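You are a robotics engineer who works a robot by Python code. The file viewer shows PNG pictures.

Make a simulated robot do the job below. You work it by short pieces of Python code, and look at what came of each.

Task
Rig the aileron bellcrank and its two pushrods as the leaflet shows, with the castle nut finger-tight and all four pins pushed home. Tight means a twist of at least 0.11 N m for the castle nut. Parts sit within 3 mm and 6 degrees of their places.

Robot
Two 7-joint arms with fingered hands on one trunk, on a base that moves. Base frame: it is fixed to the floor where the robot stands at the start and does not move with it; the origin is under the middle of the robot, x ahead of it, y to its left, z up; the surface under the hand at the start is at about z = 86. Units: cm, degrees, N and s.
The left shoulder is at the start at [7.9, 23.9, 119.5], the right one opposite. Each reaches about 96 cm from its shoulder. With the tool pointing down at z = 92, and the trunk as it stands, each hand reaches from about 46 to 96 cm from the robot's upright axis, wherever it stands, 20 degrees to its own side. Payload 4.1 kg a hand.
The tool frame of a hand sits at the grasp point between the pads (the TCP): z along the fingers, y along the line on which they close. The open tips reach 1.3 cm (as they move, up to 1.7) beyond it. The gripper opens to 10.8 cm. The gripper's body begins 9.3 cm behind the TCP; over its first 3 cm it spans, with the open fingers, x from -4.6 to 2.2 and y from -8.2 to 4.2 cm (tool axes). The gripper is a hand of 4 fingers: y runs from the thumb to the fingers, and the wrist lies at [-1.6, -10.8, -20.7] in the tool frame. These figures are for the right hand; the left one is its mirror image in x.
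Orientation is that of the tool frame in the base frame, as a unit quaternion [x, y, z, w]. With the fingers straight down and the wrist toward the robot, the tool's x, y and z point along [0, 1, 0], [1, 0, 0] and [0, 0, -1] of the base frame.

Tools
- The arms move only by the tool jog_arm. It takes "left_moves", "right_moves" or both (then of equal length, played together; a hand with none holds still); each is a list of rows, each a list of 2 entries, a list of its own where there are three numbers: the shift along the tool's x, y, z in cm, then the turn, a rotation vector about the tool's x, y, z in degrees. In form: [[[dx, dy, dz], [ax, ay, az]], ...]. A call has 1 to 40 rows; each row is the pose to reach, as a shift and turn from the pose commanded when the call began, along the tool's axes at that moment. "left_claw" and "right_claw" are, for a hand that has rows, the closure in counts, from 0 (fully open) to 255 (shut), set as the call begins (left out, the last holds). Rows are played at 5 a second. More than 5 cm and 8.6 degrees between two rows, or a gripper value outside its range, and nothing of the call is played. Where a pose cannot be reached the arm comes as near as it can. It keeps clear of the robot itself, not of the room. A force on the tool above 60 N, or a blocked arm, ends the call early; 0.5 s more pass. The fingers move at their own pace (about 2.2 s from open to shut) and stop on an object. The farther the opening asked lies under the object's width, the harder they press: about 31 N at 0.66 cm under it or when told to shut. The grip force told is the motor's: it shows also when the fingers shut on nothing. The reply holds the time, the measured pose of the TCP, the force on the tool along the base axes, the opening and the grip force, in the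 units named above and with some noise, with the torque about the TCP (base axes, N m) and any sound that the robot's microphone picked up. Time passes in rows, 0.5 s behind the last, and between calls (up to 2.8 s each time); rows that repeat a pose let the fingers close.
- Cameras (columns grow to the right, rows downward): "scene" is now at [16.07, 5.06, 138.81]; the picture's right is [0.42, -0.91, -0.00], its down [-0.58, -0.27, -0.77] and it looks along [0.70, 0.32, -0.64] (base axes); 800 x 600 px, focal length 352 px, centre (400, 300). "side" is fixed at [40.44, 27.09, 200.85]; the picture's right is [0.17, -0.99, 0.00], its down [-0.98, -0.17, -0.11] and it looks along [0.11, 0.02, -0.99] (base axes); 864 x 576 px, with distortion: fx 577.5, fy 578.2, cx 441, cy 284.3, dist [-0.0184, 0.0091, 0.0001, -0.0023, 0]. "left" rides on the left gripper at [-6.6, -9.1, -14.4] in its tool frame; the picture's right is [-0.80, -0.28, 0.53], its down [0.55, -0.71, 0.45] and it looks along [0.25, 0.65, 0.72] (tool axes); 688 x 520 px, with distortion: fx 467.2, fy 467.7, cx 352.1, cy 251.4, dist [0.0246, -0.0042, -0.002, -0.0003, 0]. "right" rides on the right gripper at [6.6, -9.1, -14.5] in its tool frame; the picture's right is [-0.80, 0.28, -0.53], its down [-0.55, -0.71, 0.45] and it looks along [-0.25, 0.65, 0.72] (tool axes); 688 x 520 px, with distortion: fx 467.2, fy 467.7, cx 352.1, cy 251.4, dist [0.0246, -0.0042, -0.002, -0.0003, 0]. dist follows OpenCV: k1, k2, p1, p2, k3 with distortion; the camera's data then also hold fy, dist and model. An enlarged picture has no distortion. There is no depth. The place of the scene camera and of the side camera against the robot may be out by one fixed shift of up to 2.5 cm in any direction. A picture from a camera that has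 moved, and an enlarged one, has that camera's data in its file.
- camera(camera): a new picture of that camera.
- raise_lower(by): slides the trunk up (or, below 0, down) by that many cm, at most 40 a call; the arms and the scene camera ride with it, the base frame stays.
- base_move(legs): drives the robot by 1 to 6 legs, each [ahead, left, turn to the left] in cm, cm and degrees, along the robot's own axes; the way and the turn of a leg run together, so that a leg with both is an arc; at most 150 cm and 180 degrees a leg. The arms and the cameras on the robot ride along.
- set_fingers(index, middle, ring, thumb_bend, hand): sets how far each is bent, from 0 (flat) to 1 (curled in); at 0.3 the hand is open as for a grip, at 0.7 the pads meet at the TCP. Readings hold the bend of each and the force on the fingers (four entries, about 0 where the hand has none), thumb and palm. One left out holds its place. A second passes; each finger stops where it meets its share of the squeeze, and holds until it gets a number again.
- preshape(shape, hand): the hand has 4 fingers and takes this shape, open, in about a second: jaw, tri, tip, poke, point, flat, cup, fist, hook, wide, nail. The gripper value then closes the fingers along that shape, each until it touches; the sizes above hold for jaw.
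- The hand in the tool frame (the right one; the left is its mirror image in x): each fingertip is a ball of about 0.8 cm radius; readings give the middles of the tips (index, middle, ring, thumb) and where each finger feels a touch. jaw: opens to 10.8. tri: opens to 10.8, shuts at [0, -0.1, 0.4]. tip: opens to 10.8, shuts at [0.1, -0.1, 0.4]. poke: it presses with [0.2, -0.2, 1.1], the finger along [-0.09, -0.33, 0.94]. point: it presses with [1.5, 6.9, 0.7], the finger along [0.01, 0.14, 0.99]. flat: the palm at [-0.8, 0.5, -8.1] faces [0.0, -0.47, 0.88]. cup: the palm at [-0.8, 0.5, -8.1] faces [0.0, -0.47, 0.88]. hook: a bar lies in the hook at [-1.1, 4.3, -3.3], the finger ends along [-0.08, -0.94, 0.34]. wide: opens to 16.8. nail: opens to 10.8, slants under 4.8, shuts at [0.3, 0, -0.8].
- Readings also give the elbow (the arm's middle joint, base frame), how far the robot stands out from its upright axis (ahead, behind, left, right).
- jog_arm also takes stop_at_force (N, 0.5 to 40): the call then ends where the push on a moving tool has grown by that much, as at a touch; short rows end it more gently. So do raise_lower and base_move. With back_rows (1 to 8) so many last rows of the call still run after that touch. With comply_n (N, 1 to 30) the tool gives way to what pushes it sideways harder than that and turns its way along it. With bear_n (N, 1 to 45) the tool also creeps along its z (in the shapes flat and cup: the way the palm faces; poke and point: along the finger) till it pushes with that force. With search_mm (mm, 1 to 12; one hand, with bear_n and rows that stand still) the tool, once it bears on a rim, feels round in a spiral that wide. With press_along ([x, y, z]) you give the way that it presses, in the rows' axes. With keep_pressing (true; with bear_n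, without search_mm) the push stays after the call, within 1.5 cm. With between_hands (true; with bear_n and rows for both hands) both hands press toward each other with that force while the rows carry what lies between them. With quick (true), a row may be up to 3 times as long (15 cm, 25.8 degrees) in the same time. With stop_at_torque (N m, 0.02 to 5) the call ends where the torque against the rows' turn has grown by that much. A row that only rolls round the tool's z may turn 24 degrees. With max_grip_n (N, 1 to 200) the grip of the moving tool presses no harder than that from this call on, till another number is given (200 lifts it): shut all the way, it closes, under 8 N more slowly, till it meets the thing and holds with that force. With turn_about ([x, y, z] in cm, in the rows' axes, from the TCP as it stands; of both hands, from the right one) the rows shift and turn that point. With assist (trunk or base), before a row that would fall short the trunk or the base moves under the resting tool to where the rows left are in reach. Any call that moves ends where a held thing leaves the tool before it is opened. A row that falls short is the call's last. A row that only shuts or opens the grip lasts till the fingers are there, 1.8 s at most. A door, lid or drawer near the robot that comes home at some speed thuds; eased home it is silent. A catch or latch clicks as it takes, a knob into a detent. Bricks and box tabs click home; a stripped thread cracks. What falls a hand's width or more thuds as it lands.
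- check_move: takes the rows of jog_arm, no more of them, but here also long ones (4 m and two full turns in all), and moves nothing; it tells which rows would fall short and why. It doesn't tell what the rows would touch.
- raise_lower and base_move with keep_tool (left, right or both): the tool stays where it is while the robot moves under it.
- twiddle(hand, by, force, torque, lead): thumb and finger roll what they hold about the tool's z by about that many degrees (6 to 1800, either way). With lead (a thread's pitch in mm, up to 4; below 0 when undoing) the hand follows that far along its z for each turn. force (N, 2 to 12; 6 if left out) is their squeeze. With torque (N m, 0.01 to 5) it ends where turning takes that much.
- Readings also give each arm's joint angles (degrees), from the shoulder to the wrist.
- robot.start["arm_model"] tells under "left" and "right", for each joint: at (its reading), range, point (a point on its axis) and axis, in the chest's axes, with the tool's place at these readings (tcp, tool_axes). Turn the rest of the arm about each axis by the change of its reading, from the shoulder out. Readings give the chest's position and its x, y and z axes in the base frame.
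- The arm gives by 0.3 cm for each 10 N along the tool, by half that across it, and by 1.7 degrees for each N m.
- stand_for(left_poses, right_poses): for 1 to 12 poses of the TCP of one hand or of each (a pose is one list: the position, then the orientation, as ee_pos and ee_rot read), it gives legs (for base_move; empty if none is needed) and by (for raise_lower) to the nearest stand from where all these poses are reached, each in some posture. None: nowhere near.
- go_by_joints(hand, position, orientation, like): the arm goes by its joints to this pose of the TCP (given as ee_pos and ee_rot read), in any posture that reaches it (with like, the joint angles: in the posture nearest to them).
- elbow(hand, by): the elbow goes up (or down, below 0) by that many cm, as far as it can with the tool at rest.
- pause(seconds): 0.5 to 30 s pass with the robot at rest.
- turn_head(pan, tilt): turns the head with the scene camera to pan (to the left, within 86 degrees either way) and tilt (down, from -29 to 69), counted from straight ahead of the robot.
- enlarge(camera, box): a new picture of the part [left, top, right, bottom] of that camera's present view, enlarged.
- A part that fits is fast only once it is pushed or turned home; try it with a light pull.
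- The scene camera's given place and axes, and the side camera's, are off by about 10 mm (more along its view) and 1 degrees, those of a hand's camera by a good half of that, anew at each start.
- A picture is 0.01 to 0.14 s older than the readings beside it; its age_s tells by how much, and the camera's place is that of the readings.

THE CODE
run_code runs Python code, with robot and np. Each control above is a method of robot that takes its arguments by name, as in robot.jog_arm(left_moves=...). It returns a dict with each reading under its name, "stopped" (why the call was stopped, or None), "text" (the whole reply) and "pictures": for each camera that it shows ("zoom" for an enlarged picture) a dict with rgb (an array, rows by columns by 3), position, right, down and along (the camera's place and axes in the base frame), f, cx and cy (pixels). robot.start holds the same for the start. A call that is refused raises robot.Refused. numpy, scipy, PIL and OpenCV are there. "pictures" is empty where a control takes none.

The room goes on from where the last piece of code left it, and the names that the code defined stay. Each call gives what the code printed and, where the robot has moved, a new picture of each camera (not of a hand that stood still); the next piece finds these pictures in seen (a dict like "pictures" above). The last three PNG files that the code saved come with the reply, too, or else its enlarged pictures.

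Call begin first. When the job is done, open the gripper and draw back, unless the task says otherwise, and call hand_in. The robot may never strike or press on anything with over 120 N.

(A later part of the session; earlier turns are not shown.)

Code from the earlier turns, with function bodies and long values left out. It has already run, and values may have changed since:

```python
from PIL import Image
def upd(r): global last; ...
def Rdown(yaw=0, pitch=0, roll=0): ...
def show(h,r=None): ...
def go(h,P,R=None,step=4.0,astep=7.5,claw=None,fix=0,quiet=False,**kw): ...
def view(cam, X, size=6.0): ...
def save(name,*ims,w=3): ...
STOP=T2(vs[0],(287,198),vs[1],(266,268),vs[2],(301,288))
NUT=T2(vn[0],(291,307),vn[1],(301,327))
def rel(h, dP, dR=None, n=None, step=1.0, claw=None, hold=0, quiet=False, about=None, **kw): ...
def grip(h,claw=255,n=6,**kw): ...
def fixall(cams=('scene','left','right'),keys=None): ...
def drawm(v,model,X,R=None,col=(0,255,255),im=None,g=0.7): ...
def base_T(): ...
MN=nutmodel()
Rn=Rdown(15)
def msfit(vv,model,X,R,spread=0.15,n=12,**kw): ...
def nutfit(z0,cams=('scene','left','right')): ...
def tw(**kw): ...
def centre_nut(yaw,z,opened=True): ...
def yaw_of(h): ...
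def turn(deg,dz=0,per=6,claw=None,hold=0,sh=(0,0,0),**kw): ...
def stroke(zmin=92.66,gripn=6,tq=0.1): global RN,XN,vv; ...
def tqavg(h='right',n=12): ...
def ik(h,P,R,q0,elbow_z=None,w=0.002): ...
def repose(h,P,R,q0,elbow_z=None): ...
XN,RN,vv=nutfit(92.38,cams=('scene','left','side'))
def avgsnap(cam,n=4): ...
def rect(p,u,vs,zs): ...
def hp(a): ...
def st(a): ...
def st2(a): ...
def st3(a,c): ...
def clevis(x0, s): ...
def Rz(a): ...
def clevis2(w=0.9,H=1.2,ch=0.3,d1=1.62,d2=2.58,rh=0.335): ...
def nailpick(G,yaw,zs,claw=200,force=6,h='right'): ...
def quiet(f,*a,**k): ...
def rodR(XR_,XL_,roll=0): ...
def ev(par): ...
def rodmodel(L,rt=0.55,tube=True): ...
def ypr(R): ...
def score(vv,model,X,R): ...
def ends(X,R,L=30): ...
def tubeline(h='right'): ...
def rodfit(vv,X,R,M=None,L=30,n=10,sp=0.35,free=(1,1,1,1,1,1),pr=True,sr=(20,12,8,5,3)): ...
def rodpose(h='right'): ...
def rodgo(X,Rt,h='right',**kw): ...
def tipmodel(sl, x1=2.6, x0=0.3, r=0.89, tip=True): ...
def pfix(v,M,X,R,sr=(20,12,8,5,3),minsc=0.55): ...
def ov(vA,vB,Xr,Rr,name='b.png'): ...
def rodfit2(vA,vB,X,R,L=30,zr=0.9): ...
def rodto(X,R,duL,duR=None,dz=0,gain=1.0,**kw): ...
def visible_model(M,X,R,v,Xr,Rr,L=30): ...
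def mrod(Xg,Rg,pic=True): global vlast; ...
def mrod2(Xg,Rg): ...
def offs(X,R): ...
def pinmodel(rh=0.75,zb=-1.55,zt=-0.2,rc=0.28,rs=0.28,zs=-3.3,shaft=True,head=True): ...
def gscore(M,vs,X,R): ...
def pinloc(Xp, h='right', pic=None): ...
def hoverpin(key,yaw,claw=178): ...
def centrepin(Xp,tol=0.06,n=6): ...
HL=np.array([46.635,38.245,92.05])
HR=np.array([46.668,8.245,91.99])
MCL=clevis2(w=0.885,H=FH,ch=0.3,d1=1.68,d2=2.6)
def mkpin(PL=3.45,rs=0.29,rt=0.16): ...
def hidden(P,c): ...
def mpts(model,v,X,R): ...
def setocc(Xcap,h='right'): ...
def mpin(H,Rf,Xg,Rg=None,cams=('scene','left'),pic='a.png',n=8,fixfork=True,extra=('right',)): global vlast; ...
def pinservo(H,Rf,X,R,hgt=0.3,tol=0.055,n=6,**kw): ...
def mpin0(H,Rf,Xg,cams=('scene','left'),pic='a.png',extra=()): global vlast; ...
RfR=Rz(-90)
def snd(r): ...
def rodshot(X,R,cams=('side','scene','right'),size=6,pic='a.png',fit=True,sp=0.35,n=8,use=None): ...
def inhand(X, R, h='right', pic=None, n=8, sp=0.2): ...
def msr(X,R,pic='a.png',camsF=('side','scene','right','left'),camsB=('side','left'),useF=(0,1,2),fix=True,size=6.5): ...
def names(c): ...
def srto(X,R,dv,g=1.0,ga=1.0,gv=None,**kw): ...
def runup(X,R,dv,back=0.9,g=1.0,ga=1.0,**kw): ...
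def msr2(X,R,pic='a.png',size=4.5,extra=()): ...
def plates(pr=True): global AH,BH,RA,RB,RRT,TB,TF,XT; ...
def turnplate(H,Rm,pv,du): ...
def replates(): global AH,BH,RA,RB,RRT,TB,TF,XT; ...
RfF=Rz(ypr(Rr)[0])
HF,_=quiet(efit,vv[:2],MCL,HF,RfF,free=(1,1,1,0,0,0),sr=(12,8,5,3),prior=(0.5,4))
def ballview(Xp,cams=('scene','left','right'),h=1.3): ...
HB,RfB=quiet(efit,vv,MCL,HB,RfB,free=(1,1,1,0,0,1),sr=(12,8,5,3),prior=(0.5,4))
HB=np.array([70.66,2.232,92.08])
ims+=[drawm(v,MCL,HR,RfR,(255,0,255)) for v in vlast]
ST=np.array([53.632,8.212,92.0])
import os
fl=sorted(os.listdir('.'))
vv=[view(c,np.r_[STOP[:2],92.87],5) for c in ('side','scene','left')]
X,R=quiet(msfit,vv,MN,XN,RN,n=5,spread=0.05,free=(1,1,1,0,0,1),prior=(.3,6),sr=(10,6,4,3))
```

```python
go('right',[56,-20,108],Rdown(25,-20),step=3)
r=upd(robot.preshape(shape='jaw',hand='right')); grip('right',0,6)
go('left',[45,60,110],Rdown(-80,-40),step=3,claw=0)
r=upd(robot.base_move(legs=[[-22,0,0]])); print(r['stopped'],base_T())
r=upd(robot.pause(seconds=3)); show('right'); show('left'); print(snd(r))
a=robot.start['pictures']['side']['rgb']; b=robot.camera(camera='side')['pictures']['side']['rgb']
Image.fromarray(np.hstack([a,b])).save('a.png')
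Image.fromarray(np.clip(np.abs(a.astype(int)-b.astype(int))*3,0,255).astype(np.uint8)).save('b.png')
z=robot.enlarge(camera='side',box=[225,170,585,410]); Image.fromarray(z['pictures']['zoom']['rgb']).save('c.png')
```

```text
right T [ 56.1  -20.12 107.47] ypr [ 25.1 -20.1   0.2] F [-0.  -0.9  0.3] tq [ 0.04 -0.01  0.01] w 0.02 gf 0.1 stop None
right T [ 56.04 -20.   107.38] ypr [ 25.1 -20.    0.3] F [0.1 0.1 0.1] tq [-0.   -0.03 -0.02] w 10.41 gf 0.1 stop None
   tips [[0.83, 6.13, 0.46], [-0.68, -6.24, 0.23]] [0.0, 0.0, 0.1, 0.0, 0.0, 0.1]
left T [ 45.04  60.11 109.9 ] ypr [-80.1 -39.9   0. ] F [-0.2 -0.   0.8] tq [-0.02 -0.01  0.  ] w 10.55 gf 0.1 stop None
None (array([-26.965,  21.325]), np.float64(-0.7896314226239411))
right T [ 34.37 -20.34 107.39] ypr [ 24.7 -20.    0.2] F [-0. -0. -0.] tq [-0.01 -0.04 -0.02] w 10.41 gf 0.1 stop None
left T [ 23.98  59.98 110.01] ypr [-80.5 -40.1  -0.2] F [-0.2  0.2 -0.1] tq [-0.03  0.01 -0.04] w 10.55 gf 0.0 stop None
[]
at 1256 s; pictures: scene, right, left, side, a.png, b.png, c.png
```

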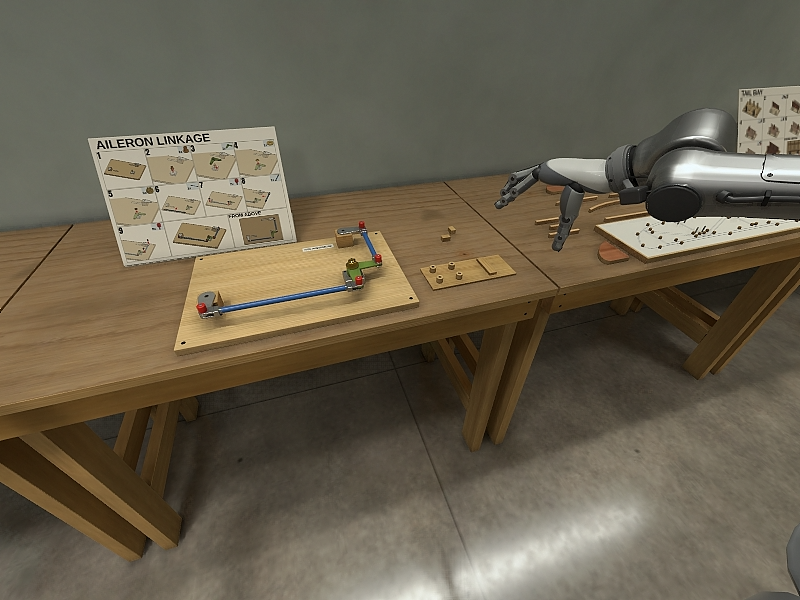

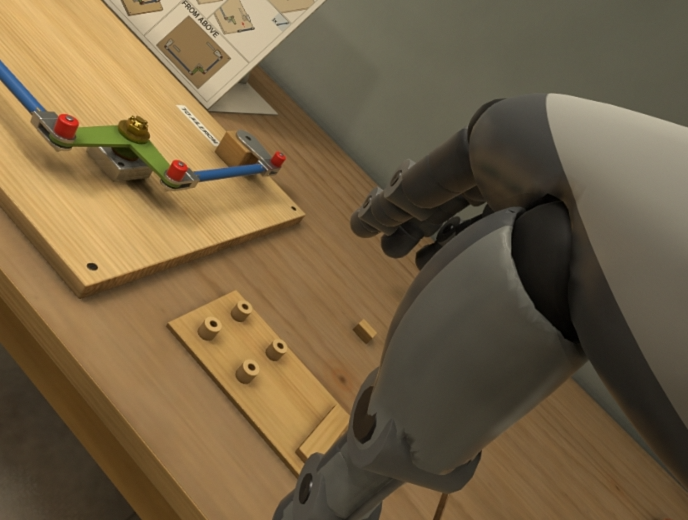

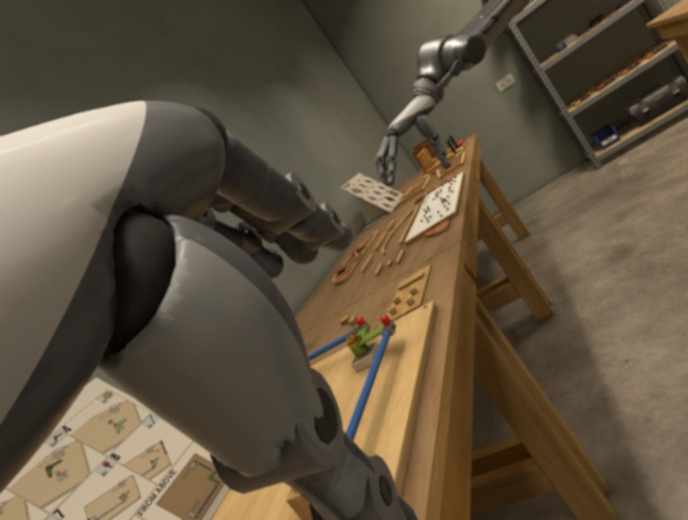

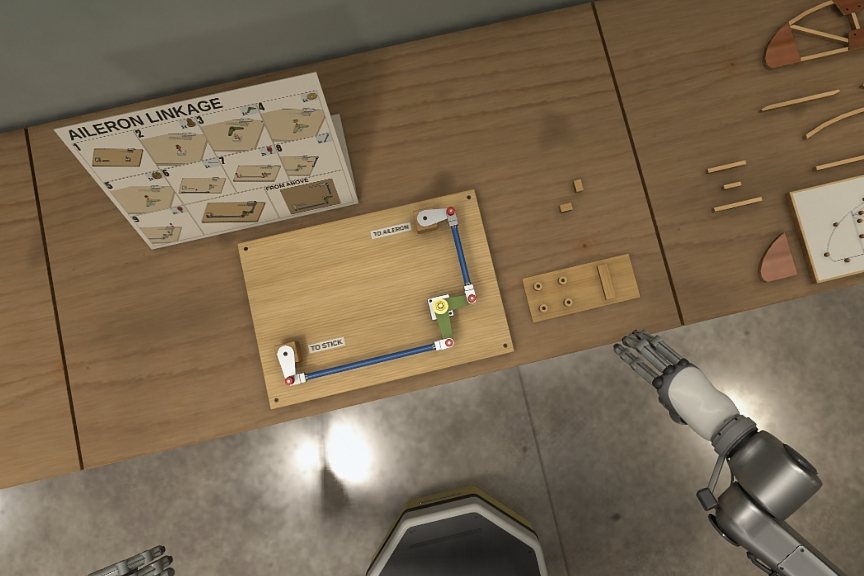

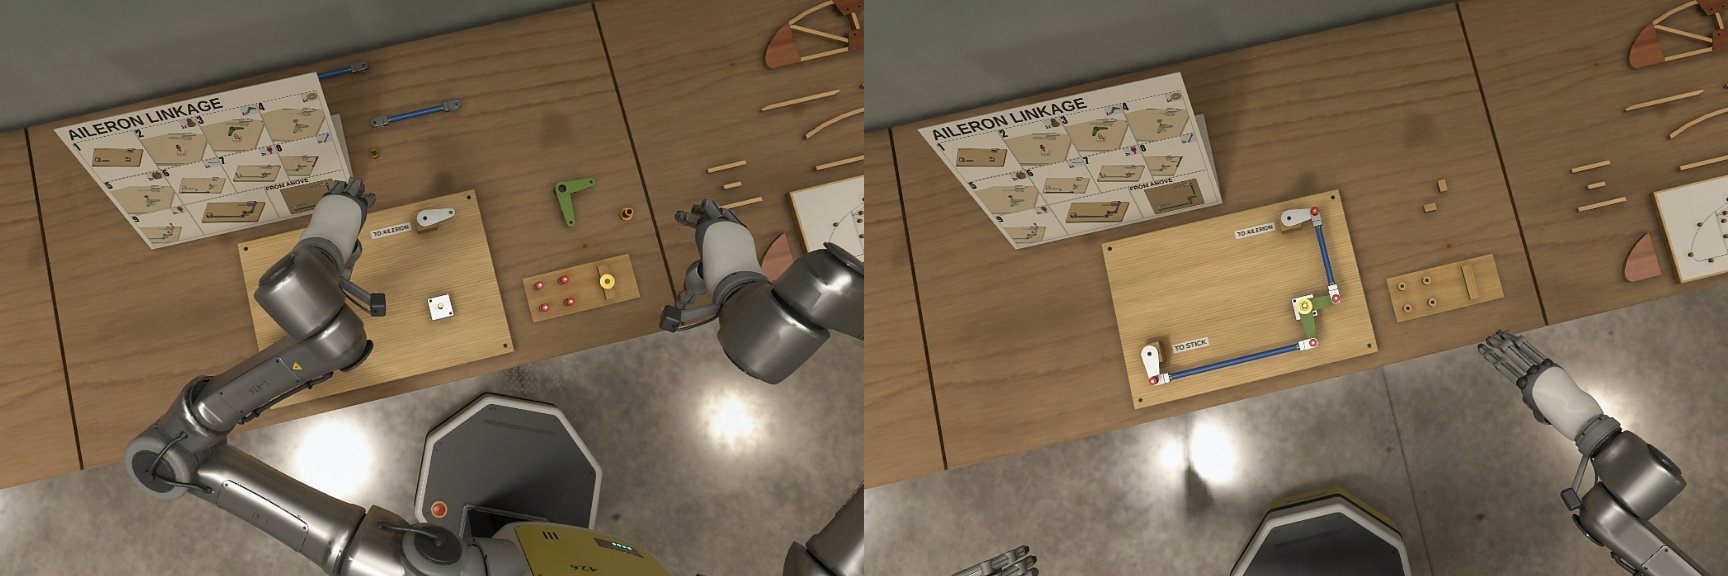

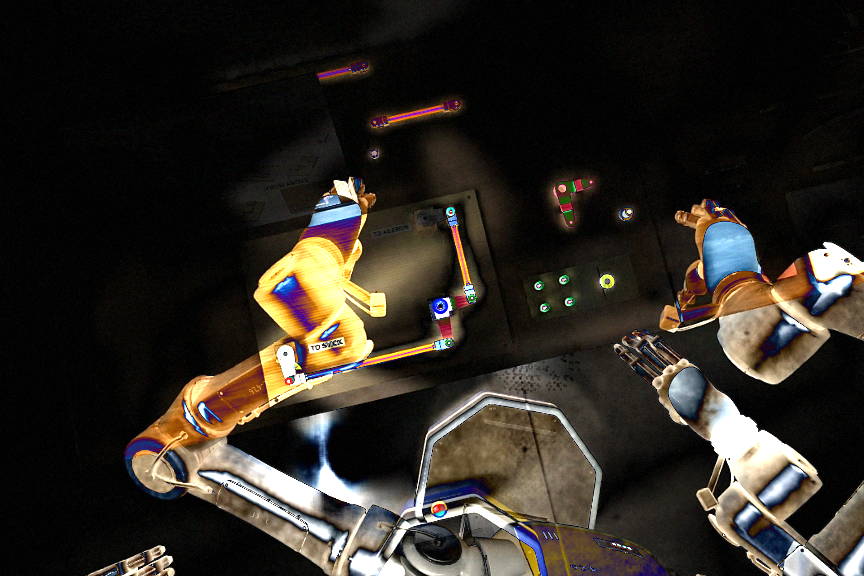

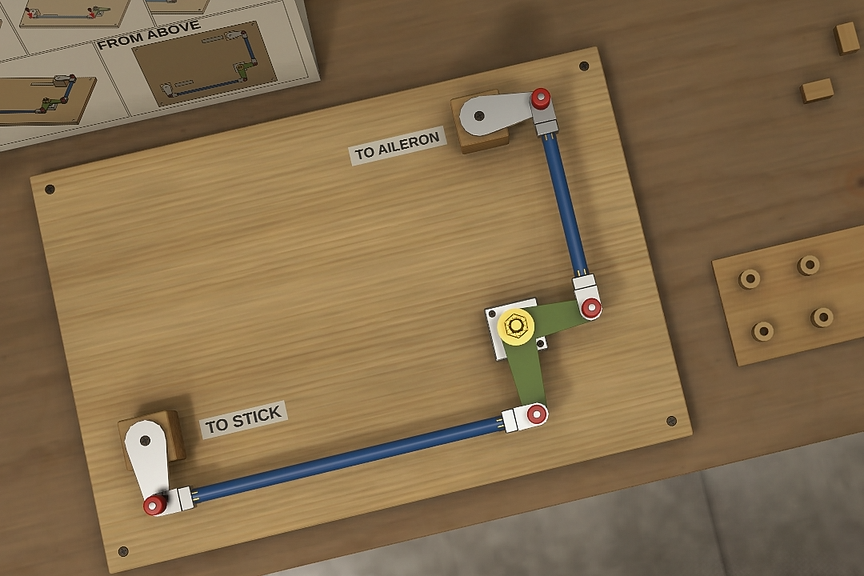

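Request:
hand_in()

```text
Handed in.
```

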